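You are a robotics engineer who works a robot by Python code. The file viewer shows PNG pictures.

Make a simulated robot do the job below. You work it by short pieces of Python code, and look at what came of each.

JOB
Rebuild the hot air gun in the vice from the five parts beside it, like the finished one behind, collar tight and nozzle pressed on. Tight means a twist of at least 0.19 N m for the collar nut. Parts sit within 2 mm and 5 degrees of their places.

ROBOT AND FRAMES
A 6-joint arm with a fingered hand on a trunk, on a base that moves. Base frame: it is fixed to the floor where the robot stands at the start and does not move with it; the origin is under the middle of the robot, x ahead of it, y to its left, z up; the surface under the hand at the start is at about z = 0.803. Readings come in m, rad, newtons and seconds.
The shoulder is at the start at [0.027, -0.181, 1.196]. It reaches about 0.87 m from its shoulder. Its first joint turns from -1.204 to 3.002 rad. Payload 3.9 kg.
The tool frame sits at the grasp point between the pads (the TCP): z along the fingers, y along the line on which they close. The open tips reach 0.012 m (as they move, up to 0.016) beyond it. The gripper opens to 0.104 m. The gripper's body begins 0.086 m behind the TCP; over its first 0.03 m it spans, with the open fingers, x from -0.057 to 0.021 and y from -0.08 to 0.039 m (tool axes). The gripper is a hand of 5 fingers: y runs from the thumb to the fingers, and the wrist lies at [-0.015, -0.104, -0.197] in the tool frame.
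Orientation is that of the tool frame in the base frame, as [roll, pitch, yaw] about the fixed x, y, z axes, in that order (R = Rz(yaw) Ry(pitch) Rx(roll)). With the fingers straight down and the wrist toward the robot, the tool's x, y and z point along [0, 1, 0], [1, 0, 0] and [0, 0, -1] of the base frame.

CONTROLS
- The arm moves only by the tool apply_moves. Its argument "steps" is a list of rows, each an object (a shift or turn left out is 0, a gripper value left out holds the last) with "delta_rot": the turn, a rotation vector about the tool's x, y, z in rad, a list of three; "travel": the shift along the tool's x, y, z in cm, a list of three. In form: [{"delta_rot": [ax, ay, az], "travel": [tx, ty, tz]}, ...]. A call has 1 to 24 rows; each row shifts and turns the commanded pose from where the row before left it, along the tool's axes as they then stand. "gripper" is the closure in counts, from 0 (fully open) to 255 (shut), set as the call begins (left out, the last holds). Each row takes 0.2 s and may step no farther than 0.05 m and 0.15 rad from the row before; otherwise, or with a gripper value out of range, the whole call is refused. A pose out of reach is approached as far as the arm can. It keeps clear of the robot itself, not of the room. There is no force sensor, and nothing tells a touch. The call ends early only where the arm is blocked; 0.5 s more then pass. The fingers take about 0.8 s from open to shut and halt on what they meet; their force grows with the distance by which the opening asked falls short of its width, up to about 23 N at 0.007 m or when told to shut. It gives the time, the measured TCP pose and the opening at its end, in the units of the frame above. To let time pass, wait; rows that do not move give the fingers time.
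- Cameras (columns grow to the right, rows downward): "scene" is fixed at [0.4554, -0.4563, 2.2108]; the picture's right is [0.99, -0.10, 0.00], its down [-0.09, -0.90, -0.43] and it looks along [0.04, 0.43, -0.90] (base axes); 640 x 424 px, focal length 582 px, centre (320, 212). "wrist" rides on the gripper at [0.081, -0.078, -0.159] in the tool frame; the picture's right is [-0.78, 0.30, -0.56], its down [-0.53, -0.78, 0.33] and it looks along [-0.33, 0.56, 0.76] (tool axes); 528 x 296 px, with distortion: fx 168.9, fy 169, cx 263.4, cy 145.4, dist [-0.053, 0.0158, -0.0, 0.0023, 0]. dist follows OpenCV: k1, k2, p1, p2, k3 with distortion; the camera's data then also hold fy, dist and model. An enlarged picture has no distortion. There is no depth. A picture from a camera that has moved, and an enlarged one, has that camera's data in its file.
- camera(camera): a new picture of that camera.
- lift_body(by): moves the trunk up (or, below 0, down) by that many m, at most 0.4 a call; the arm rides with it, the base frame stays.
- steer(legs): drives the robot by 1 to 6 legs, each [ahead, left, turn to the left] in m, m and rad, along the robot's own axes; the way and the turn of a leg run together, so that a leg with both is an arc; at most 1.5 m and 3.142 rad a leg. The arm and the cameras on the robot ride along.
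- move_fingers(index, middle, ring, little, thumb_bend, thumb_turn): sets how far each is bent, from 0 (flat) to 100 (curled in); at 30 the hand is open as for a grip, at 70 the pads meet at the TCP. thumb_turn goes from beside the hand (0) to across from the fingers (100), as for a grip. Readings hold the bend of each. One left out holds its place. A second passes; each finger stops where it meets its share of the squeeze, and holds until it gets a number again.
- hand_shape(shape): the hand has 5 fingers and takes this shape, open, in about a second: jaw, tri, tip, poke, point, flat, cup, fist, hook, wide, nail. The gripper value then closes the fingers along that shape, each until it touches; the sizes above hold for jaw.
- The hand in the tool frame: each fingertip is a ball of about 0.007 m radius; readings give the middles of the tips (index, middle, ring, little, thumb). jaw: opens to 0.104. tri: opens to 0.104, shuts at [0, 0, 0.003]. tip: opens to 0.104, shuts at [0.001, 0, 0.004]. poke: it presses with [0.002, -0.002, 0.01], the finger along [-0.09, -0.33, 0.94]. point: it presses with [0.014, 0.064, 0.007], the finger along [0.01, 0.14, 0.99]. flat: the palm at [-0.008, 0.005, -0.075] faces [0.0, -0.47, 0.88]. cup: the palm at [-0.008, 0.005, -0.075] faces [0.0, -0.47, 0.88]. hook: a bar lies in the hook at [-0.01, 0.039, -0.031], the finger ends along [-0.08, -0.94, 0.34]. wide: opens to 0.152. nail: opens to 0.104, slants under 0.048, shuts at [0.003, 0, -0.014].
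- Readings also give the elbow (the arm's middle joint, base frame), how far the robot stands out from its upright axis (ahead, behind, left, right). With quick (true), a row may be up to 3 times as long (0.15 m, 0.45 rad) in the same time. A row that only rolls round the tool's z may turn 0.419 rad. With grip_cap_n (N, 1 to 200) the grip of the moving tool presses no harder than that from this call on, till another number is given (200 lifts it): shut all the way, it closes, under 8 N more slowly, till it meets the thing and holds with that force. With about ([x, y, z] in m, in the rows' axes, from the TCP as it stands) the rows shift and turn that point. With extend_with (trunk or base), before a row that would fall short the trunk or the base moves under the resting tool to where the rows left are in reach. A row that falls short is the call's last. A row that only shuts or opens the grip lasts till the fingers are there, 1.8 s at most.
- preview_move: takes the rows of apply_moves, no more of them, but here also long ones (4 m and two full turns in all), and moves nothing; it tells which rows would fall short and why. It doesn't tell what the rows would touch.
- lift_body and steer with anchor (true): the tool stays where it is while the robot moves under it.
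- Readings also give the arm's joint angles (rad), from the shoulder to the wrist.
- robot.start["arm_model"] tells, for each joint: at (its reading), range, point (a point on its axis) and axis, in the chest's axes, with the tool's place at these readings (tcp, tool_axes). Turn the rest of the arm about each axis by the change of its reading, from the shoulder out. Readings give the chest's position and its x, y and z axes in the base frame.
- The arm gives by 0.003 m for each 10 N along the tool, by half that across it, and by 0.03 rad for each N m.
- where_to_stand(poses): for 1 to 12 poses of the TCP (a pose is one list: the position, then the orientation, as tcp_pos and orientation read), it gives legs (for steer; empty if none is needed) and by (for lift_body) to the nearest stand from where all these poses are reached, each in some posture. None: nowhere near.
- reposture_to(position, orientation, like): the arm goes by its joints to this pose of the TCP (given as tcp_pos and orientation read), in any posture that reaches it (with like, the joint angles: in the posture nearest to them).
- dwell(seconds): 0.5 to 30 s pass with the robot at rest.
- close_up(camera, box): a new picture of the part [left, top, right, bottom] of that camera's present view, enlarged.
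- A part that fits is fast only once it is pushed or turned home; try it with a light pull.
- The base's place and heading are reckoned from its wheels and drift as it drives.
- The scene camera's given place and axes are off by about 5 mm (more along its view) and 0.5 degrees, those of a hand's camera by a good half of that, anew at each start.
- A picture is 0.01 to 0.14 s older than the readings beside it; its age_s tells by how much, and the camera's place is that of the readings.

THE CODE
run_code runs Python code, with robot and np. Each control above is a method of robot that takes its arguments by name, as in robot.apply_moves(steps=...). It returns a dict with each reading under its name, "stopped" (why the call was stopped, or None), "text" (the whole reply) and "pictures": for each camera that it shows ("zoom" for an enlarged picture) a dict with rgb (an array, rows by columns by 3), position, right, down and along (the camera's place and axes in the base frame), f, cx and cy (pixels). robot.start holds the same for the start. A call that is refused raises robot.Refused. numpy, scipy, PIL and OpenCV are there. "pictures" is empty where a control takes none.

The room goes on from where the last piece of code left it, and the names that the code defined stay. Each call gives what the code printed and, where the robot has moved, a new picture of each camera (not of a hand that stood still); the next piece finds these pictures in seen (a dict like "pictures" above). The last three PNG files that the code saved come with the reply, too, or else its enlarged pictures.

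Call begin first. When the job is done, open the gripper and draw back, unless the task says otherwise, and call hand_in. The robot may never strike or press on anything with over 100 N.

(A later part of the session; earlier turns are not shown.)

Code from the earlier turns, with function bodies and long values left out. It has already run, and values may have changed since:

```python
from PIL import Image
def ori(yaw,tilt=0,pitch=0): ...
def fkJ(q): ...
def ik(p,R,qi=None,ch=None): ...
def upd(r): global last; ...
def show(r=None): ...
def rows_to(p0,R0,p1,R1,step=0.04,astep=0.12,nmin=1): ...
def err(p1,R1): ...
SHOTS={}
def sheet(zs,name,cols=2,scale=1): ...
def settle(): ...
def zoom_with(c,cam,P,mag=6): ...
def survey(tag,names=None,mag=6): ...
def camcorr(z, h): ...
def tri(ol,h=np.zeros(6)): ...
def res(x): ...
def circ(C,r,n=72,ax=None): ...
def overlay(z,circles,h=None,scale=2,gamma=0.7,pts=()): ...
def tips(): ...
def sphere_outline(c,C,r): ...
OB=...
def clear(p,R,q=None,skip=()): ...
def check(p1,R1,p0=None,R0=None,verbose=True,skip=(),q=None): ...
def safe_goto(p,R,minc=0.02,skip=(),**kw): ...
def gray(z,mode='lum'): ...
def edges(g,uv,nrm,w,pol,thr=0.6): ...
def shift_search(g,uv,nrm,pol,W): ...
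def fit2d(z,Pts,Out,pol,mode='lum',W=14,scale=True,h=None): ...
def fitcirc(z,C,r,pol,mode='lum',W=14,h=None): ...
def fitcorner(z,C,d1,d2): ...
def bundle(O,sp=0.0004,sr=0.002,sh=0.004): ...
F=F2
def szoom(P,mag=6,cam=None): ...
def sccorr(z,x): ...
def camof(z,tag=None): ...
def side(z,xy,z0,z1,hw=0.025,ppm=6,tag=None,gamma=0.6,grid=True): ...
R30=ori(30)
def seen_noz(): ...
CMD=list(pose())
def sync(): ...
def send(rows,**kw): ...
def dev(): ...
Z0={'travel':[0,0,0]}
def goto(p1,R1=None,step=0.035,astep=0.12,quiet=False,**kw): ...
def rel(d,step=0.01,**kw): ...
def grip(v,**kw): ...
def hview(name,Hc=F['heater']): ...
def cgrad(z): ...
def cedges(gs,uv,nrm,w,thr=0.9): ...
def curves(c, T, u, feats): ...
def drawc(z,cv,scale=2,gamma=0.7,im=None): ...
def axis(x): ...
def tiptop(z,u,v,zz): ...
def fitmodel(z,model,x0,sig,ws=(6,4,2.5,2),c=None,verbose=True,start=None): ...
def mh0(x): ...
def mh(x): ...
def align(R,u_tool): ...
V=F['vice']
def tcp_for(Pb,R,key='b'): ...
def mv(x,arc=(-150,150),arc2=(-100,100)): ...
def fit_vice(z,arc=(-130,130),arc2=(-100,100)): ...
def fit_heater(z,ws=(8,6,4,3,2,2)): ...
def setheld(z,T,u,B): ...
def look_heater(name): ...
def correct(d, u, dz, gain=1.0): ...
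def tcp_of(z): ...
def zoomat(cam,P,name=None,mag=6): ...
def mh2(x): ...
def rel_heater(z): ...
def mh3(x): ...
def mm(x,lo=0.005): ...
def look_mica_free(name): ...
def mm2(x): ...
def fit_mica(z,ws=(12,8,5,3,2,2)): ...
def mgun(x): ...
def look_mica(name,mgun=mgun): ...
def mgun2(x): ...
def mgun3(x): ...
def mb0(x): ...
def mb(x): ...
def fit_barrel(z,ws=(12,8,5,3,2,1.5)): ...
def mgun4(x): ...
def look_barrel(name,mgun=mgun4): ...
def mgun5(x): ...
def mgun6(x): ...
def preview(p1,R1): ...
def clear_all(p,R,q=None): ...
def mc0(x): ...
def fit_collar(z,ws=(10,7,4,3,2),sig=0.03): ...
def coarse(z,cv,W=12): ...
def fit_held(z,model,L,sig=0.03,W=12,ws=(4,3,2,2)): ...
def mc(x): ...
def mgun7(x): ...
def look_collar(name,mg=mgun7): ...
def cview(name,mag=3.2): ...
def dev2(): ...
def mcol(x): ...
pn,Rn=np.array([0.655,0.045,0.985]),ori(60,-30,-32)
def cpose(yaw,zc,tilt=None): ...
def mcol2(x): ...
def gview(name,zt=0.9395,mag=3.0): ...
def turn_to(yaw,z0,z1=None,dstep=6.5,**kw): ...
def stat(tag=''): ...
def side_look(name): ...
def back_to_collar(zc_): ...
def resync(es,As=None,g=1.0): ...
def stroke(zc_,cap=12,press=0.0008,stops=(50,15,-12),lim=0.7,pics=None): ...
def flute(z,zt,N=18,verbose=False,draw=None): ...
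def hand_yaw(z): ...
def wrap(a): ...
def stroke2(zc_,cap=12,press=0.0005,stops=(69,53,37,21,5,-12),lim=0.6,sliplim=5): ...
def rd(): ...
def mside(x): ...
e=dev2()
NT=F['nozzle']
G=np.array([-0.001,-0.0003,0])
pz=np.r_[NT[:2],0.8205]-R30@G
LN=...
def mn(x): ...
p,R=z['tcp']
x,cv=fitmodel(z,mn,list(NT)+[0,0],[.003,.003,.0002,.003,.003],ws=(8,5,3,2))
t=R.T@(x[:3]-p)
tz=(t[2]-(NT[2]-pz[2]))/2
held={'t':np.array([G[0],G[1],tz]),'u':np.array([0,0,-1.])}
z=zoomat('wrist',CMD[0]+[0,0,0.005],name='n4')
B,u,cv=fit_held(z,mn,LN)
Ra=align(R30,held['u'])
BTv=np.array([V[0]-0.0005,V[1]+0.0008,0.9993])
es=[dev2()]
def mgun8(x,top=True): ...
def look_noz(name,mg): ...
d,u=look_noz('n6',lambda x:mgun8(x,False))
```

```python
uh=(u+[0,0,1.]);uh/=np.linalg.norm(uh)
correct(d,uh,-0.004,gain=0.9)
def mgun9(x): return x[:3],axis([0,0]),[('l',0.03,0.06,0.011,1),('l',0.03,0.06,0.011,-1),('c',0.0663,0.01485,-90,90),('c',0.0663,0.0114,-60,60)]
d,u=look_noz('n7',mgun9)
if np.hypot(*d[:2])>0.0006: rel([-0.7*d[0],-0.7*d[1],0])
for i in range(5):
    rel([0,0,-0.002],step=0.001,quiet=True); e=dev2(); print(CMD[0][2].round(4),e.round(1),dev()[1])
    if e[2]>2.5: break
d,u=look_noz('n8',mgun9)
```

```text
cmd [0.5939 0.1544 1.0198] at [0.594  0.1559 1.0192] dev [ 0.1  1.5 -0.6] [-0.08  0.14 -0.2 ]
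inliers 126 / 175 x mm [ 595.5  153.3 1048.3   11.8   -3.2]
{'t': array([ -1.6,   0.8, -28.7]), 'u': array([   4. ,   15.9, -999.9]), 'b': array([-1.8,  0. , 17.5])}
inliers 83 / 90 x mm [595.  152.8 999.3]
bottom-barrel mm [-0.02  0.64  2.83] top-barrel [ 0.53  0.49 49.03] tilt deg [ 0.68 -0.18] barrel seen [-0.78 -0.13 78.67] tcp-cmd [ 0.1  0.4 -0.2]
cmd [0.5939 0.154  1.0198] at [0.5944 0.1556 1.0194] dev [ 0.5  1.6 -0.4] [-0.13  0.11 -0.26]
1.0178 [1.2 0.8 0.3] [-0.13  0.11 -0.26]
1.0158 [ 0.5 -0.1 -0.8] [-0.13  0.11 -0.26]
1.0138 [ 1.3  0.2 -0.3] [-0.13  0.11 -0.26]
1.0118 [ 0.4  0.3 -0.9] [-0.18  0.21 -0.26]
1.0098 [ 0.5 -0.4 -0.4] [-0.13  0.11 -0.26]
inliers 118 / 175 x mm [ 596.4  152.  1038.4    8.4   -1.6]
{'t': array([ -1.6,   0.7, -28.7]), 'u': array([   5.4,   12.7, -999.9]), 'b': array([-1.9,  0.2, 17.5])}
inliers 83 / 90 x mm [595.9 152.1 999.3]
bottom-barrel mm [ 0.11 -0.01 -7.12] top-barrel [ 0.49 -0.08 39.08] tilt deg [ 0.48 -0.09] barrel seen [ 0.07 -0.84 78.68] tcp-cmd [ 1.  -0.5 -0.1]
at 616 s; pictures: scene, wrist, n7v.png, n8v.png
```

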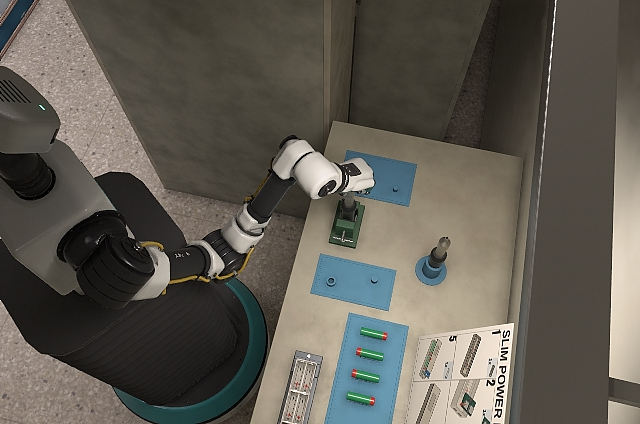

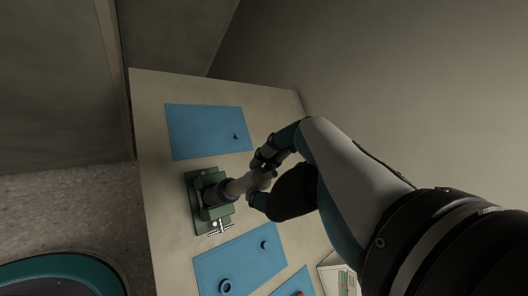

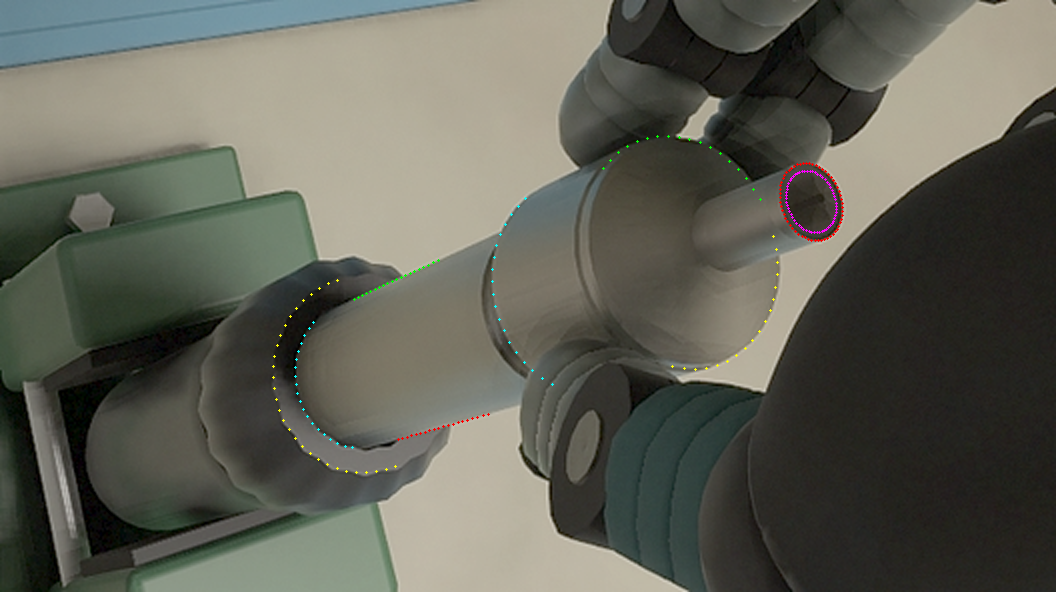

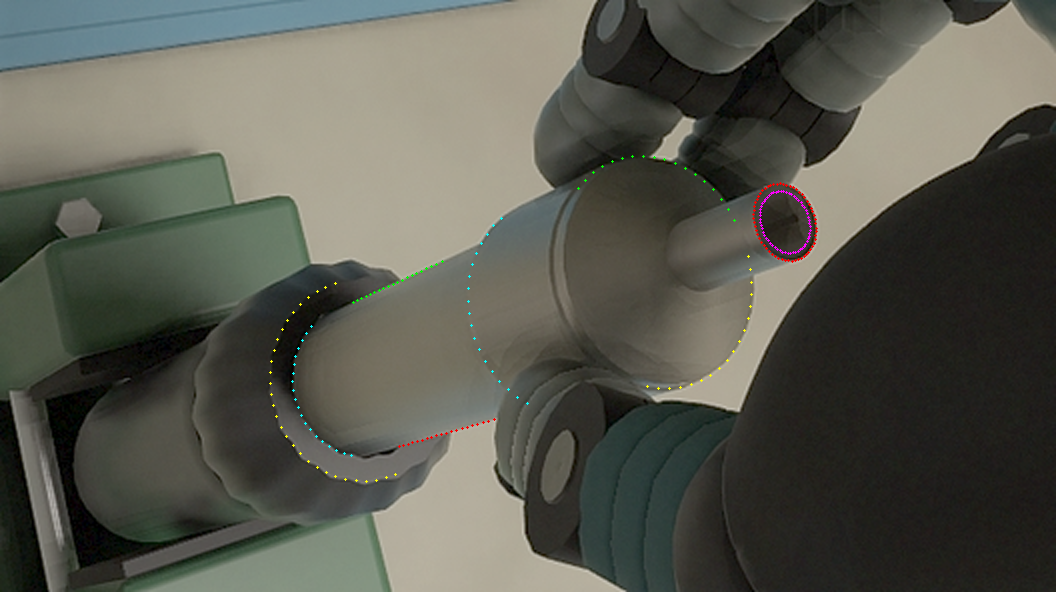

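```python
grip(255,grip_cap_n=20); send([Z0]*2)
for i in range(12):
    rel([0,0,-0.002],step=0.001,quiet=True); e=dev2(); print(CMD[0][2].round(4),'tcp z',(CMD[0][2]+e[2]/1000).round(4),e.round(1),dev()[1],tips()[[0,1,4],2])
    if e[2]>6.5: break
z=zoomat('wrist',CMD[0]+[0,0,0.0],name='n9',mag=4.5); p,R=z['tcp']
Image.fromarray(drawc(z,curves(camof(z),p+R@held['t'],R@held['u'],mn(np.zeros(5))[2]))).save('a.png')
```

```text
opening 0.0162 [[9.4, 13.8, 3.8], [-9.9, 14.3, 4.6], [-0.1, -19.0, 3.8]]
1.0078 tcp z 1.0068 [ 1.9  0.  -0.9] [-0.13  0.11 -0.26] [0.0038 0.0046 0.0038]
1.0058 tcp z 1.0053 [ 0.5  0.5 -0.5] [-0.13  0.11 -0.26] [0.0038 0.0046 0.0038]
1.0038 tcp z 1.0045 [0.9 0.8 0.7] [-0.13  0.11 -0.26] [0.0038 0.0046 0.0035]
1.0018 tcp z 1.0016 [ 1.   0.5 -0.2] [-0.13  0.11 -0.26] [0.0038 0.0046 0.0035]
0.9998 tcp z 1.0005 [0.9 0.1 0.7] [-0.13  0.11 -0.26] [0.0038 0.0046 0.0035]
0.9978 tcp z 0.9982 [1.3 0.6 0.4] [ 0.04 -0.06 -0.26] [0.0038 0.003  0.0035]
0.9958 tcp z 0.9974 [ 0.9 -0.   1.6] [ 0.14 -0.13 -0.32] [0.0038 0.003  0.0035]
0.9938 tcp z 0.9973 [1.4 0.9 3.5] [ 0.2  -0.23 -0.32] [0.0043 0.0033 0.0035]
0.9918 tcp z 0.9961 [1.4 1.8 4.3] [ 0.2  -0.23 -0.32] [0.0043 0.0033 0.0035]
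0.9898 tcp z 0.9928 [0.9 0.2 3. ] [ 0.14 -0.13 -0.32] [0.0043 0.0033 0.0033]
0.9878 tcp z 0.9926 [1.1 0.7 4.8] [ 0.1  -0.29 -0.2 ] [0.0043 0.0033 0.0033]
0.9858 tcp z 0.9922 [0.6 0.4 6.4] [ 0.21 -0.36 -0.32] [0.0043 0.0033 0.0033]
at 628 s; pictures: scene, wrist, a.png
```

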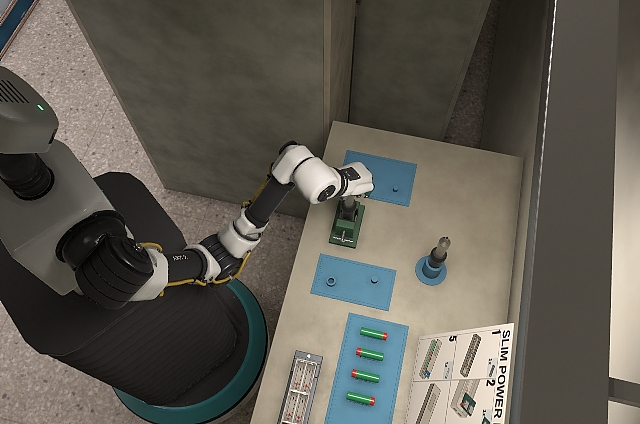

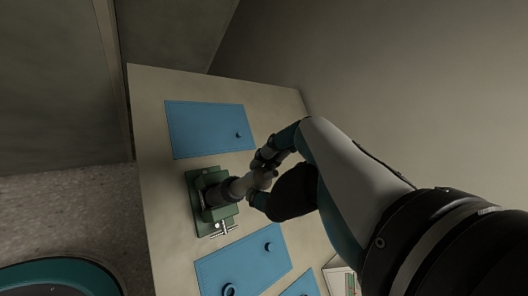

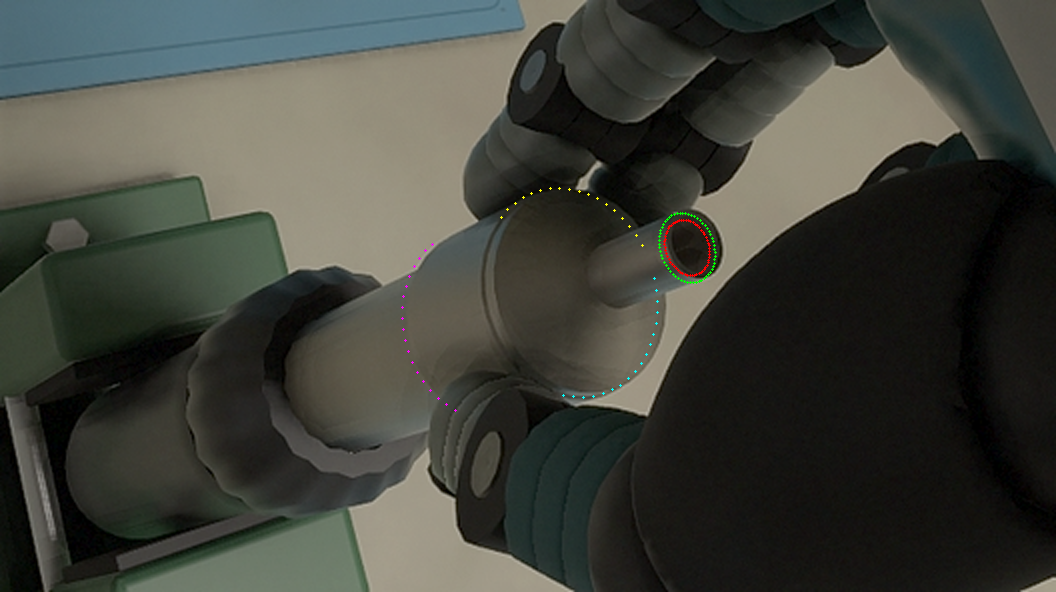

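```python
def step(dz):
    rel([0,0,dz],step=0.001,quiet=True); send([Z0]); e=dev2(); print(CMD[0][2].round(4),'tcp z',(CMD[0][2]+e[2]/1000).round(4),e.round(1),dev()[1]); return e
step(-0.002)
step(0.005); step(0.0035)
print('pull'); step(0.0012); step(0.0012); step(0.0005)
print('press'); step(-0.005); step(-0.004)
step(0.006)
grip(130)
goto(CMD[0]+[0,0,0.06],None,step=0.008)
```

```text
0.9838 tcp z 0.9916 [1.2 0.6 7.8] [ 0.42 -0.5  -0.27]
0.9888 tcp z 0.9915 [0.8 0.5 2.7] [ 0.12 -0.21 -0.2 ]
0.9923 tcp z 0.9919 [ 0.5  0.3 -0.3] [-0.07  0.01 -0.26]
pull
0.9935 tcp z 0.992 [ 0.5  0.3 -1.4] [-0.1   0.06 -0.26]
0.9947 tcp z 0.9929 [ 0.8  1.  -1.8] [-0.01  0.24 -0.26]
0.9952 tcp z 0.993 [ 0.8  1.  -2.2] [-0.01  0.24 -0.26]
press
0.9902 tcp z 0.9924 [1.  0.8 2.2] [ 0.11 -0.08 -0.32]
0.9862 tcp z 0.9905 [0.7 0.8 4.3] [ 0.1  -0.29 -0.2 ]
0.9922 tcp z 0.9927 [0.8 0.4 0.5] [ 0.11  0.04 -0.26]
opening 0.0516 [[8.9, 32.9, 4.1], [-9.0, 33.2, 3.6], [0.2, -33.7, 3.3]]
cmd [0.5939 0.154  1.0522] at [0.5941 0.1537 1.0509] dev [ 0.2 -0.3 -1.3] [ 0.05  0.14 -0.26]
at 645 s; pictures: scene, wrist
```

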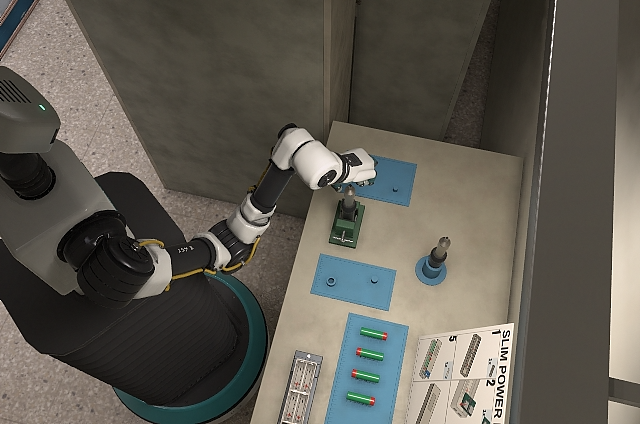

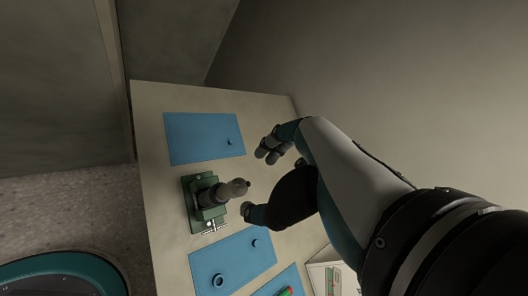

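```python
OB['gun']=([V[0],V[1]],0.013,1.024)
goto(CMD[0]+[0,0,0.018],None,step=0.01)
if safe_goto([0.63,0.04,1.06],ori(35),minc=0.015) and safe_goto(pn+[0,-0.005,0.01],Rn,minc=0.02):
    settle()
    z=zoomat('wrist',V+[0,0,0.042],name='fin',mag=2.9)
    def mall(x): # x: shoulder xyz, collar top, nozzle bottom, nozzle tip above shoulder, tilt
        return x[:3],axis(x[6:8]),[('c',0,0.0178,-80,80),('c',-x[3],0.01485,-90,90),('c',-x[4],0.0131,-70,70),('c',-x[5],0.004,-180,180),('l',0.014,0.025,0.016,1),('l',0.014,0.025,0.016,-1),('l',-0.062,-0.035,0.011,1),('l',-0.062,-0.035,0.011,-1),('l',-0.088,-0.073,0.0132,1),('l',-0.088,-0.073,0.0132,-1),('l',-0.113,-0.103,0.004,1),('l',-0.113,-0.103,0.004,-1)]
    ims=[]
    for k,tg,x0 in [('fin',None,list(V[:2])+[0.9072]),('o_modelall','o',list(F['model'][:2])+[0.8985])]:
        zz=SHOTS[k]; x,cv=fitmodel(zz,mall,x0+[0.0254,0.0695,0.116,0,0],[.001,.001,.002,.002,.003,.003,.01,.01],ws=(6,4,3,2),c=camof(zz,tg)); ims.append(drawc(zz,cv,gamma=0.5))
    Image.fromarray(ims[0]).save('b.png');Image.fromarray(ims[1]).save('c.png')
    sheet([side(SHOTS['fin'],V[:2],0.889,1.034,gamma=0.5),side(SHOTS['o_modelall'],F['model'][:2],0.88,1.025,tag='o',gamma=0.5)],'a.png')
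```

```text
cmd [0.5939 0.154  1.0702] at [0.5945 0.1526 1.069 ] dev [ 0.6 -1.4 -1.2] [ 0.05  0.14 -0.26]
ik [ 0.46  0.53  0.    2.06  0.56 -1.79  0.22] err 0.0 clear 0.045 gun dq 0.07
cmd [0.63 0.04 1.06] at [0.6304 0.0424 1.059 ] dev [ 0.4  2.4 -1. ] [-0.2   0.18 -0.21]
ik [-0.12  0.81  0.    2.06  0.69 -0.52 -0.42] err 0.0 clear 0.057 gun dq 0.12
cmd [0.655 0.04  0.995] at [0.6565 0.0405 0.9944] dev [ 1.5  0.5 -0.6] [ 0.22 -0.02 -0.34]
inliers 237 / 299 x mm [596.1 153.  908.6  25.2  69.4 114.6  -2.2   3.6]
inliers 234 / 299 x mm [791.6   1.8 898.6  28.1  70.2 115.6   5.2  -1.2]
at 651 s; pictures: scene, wrist, b.png, c.png, a.png
```

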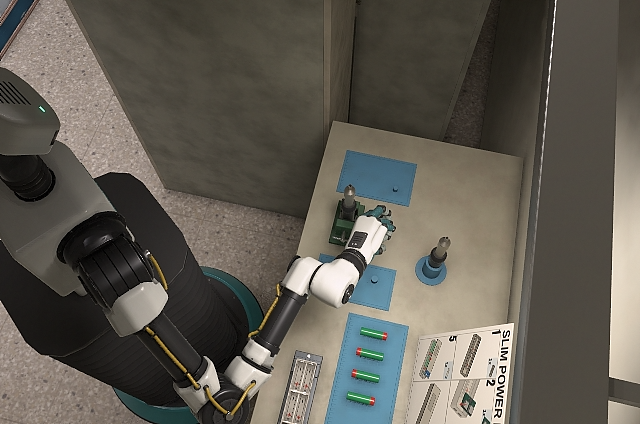

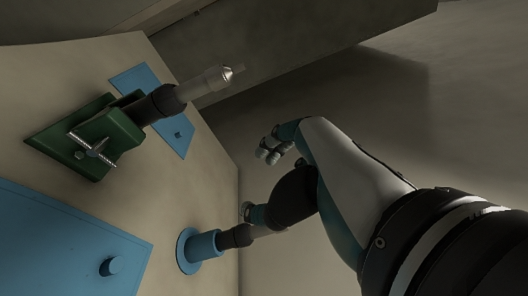

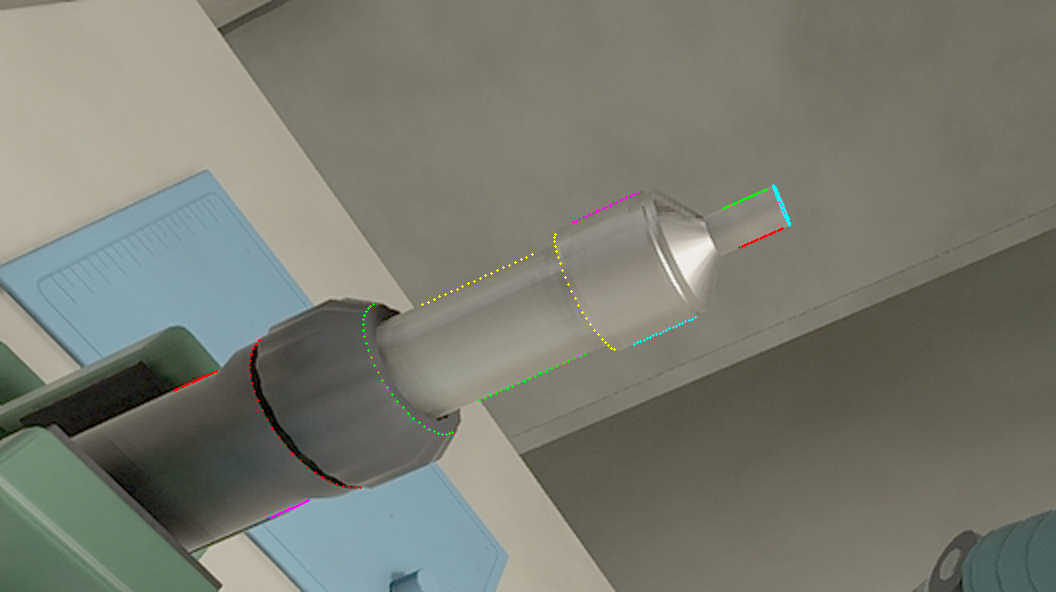

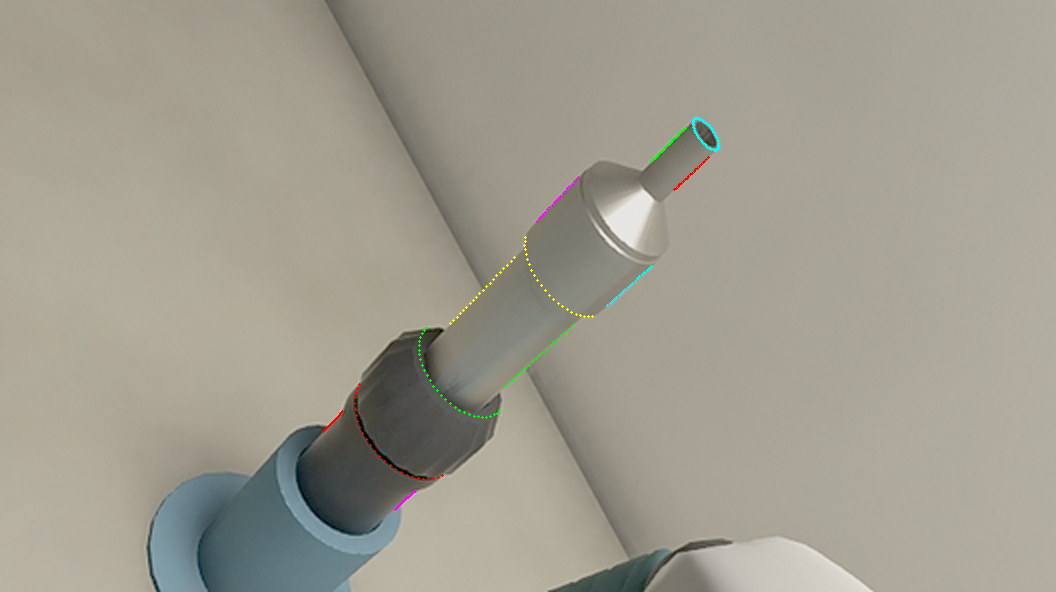

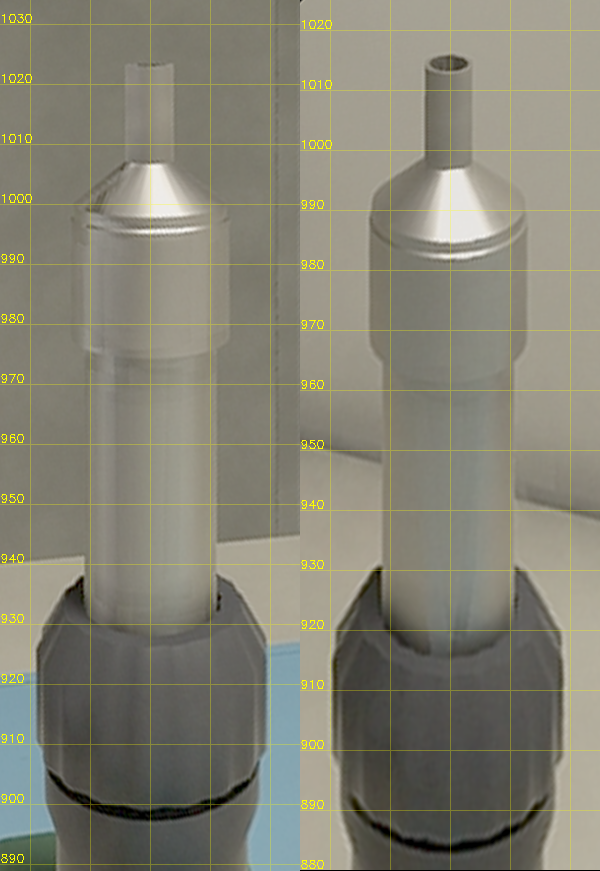

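```python
safe_goto([0.62,0.02,1.07],ori(33),minc=0.015)
safe_goto([0.585,-0.015,1.13],ori(30),minc=0.015)
grip(0,grip_cap_n=200); upd(robot.dwell(seconds=2))
now=robot.camera(camera='scene')['pictures']['scene']['rgb']; st=robot.start['pictures']['scene']['rgb']
sheet([np.asarray(st)[110:424,270:540],np.asarray(now)[110:424,270:540]],'a.png',scale=2)
z=zoomat('wrist',V+[0,0,0.03],mag=3.5); Image.fromarray(drawc(z,[],gamma=0.6)).save('b.png'); show()
```

```text
ik [ 0.42  0.64  0.    2.14  0.64 -1.79  0.33] err 0.0 clear 0.061 gun dq 0.11
cmd [0.62 0.02 1.07] at [0.6201 0.0198 1.0684] dev [ 0.1 -0.2 -1.6] [ 0.03  0.06 -0.1 ]
ik [ 0.31  1.16  0.    2.33  1.02 -1.6   0.72] err 0.0002 clear 0.087 model dq 0.08
cmd [ 0.585 -0.015  1.13 ] at [ 0.5866 -0.0138  1.1287] dev [ 1.6  1.2 -1.3] [ 0.05  0.14 -0.08]
opening 0.0977 [[9.3, 58.5, 2.6], [-8.6, 59.6, 4.4], [0.2, -59.1, 1.7]]
{'time': 662.5, 'tcp_pos': [0.5864, -0.0142, 1.1287], 'orientation': [-3.14, -0.002, 2.093], 'opening': 0.0977, 'bend': [30.0, 30.0, 95.0, 96.0, 34.0, 97.0], 'joint angles': [0.349, 1.087, 0.0, 2.334, 0.984, -1.676, 0.695]}
at 663 s; pictures: scene, wrist, a.png, b.png
```

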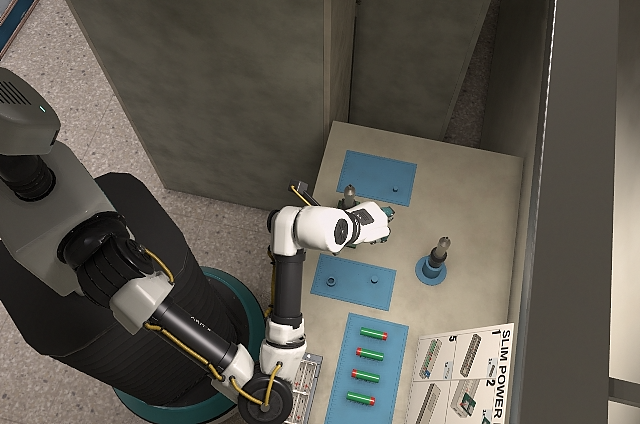

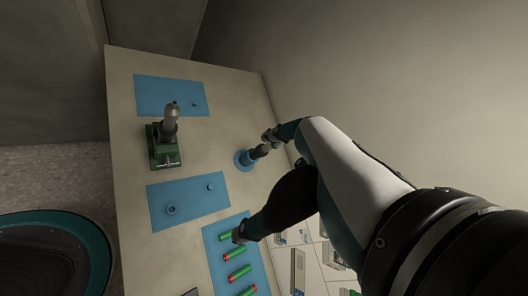

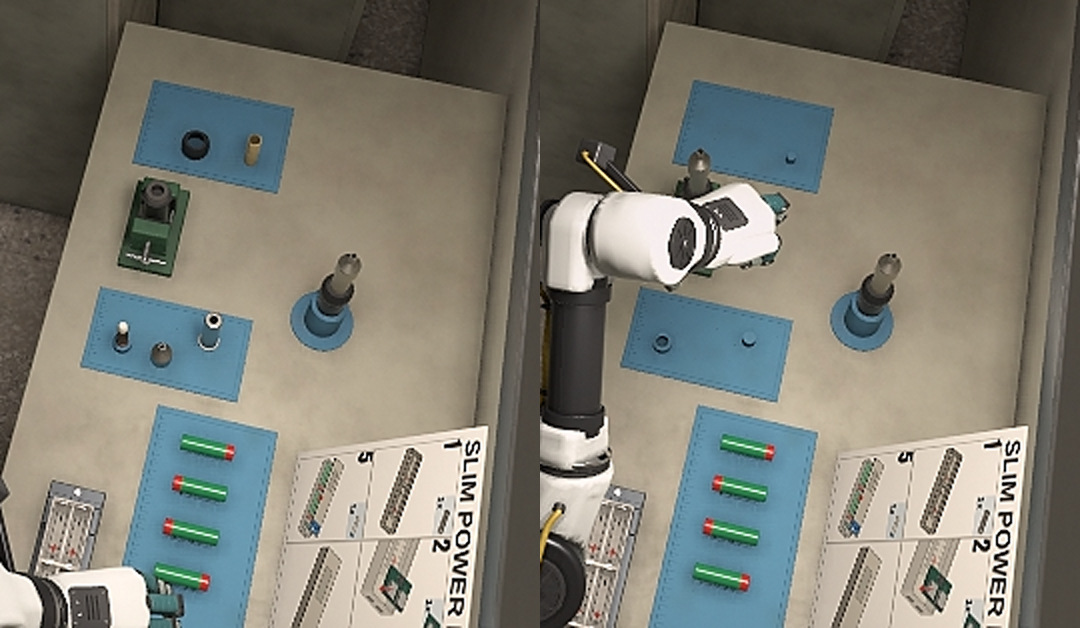

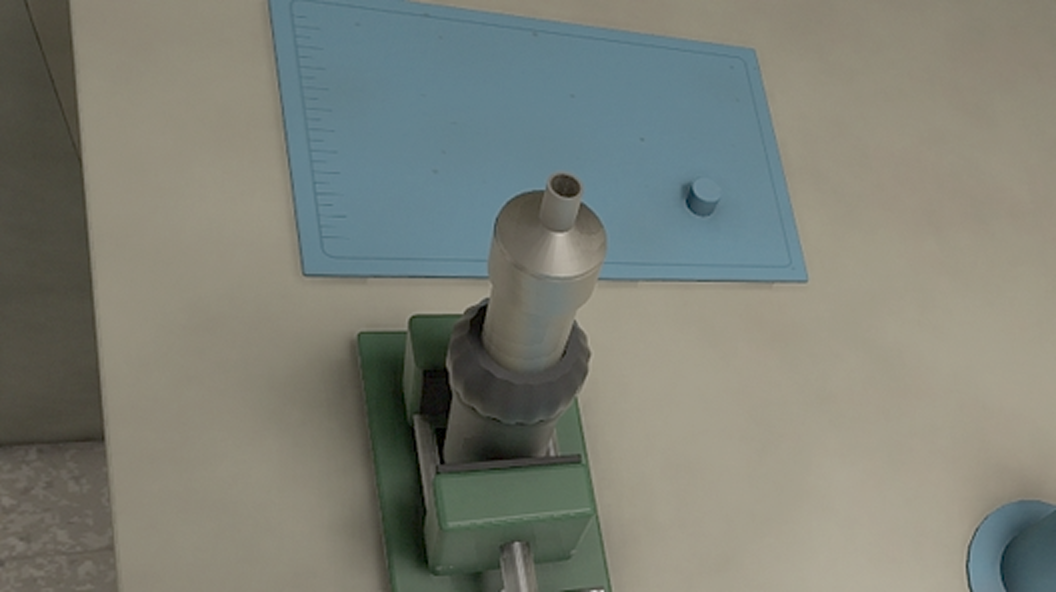

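Request:
hand_in()

```text
Handed in.
```

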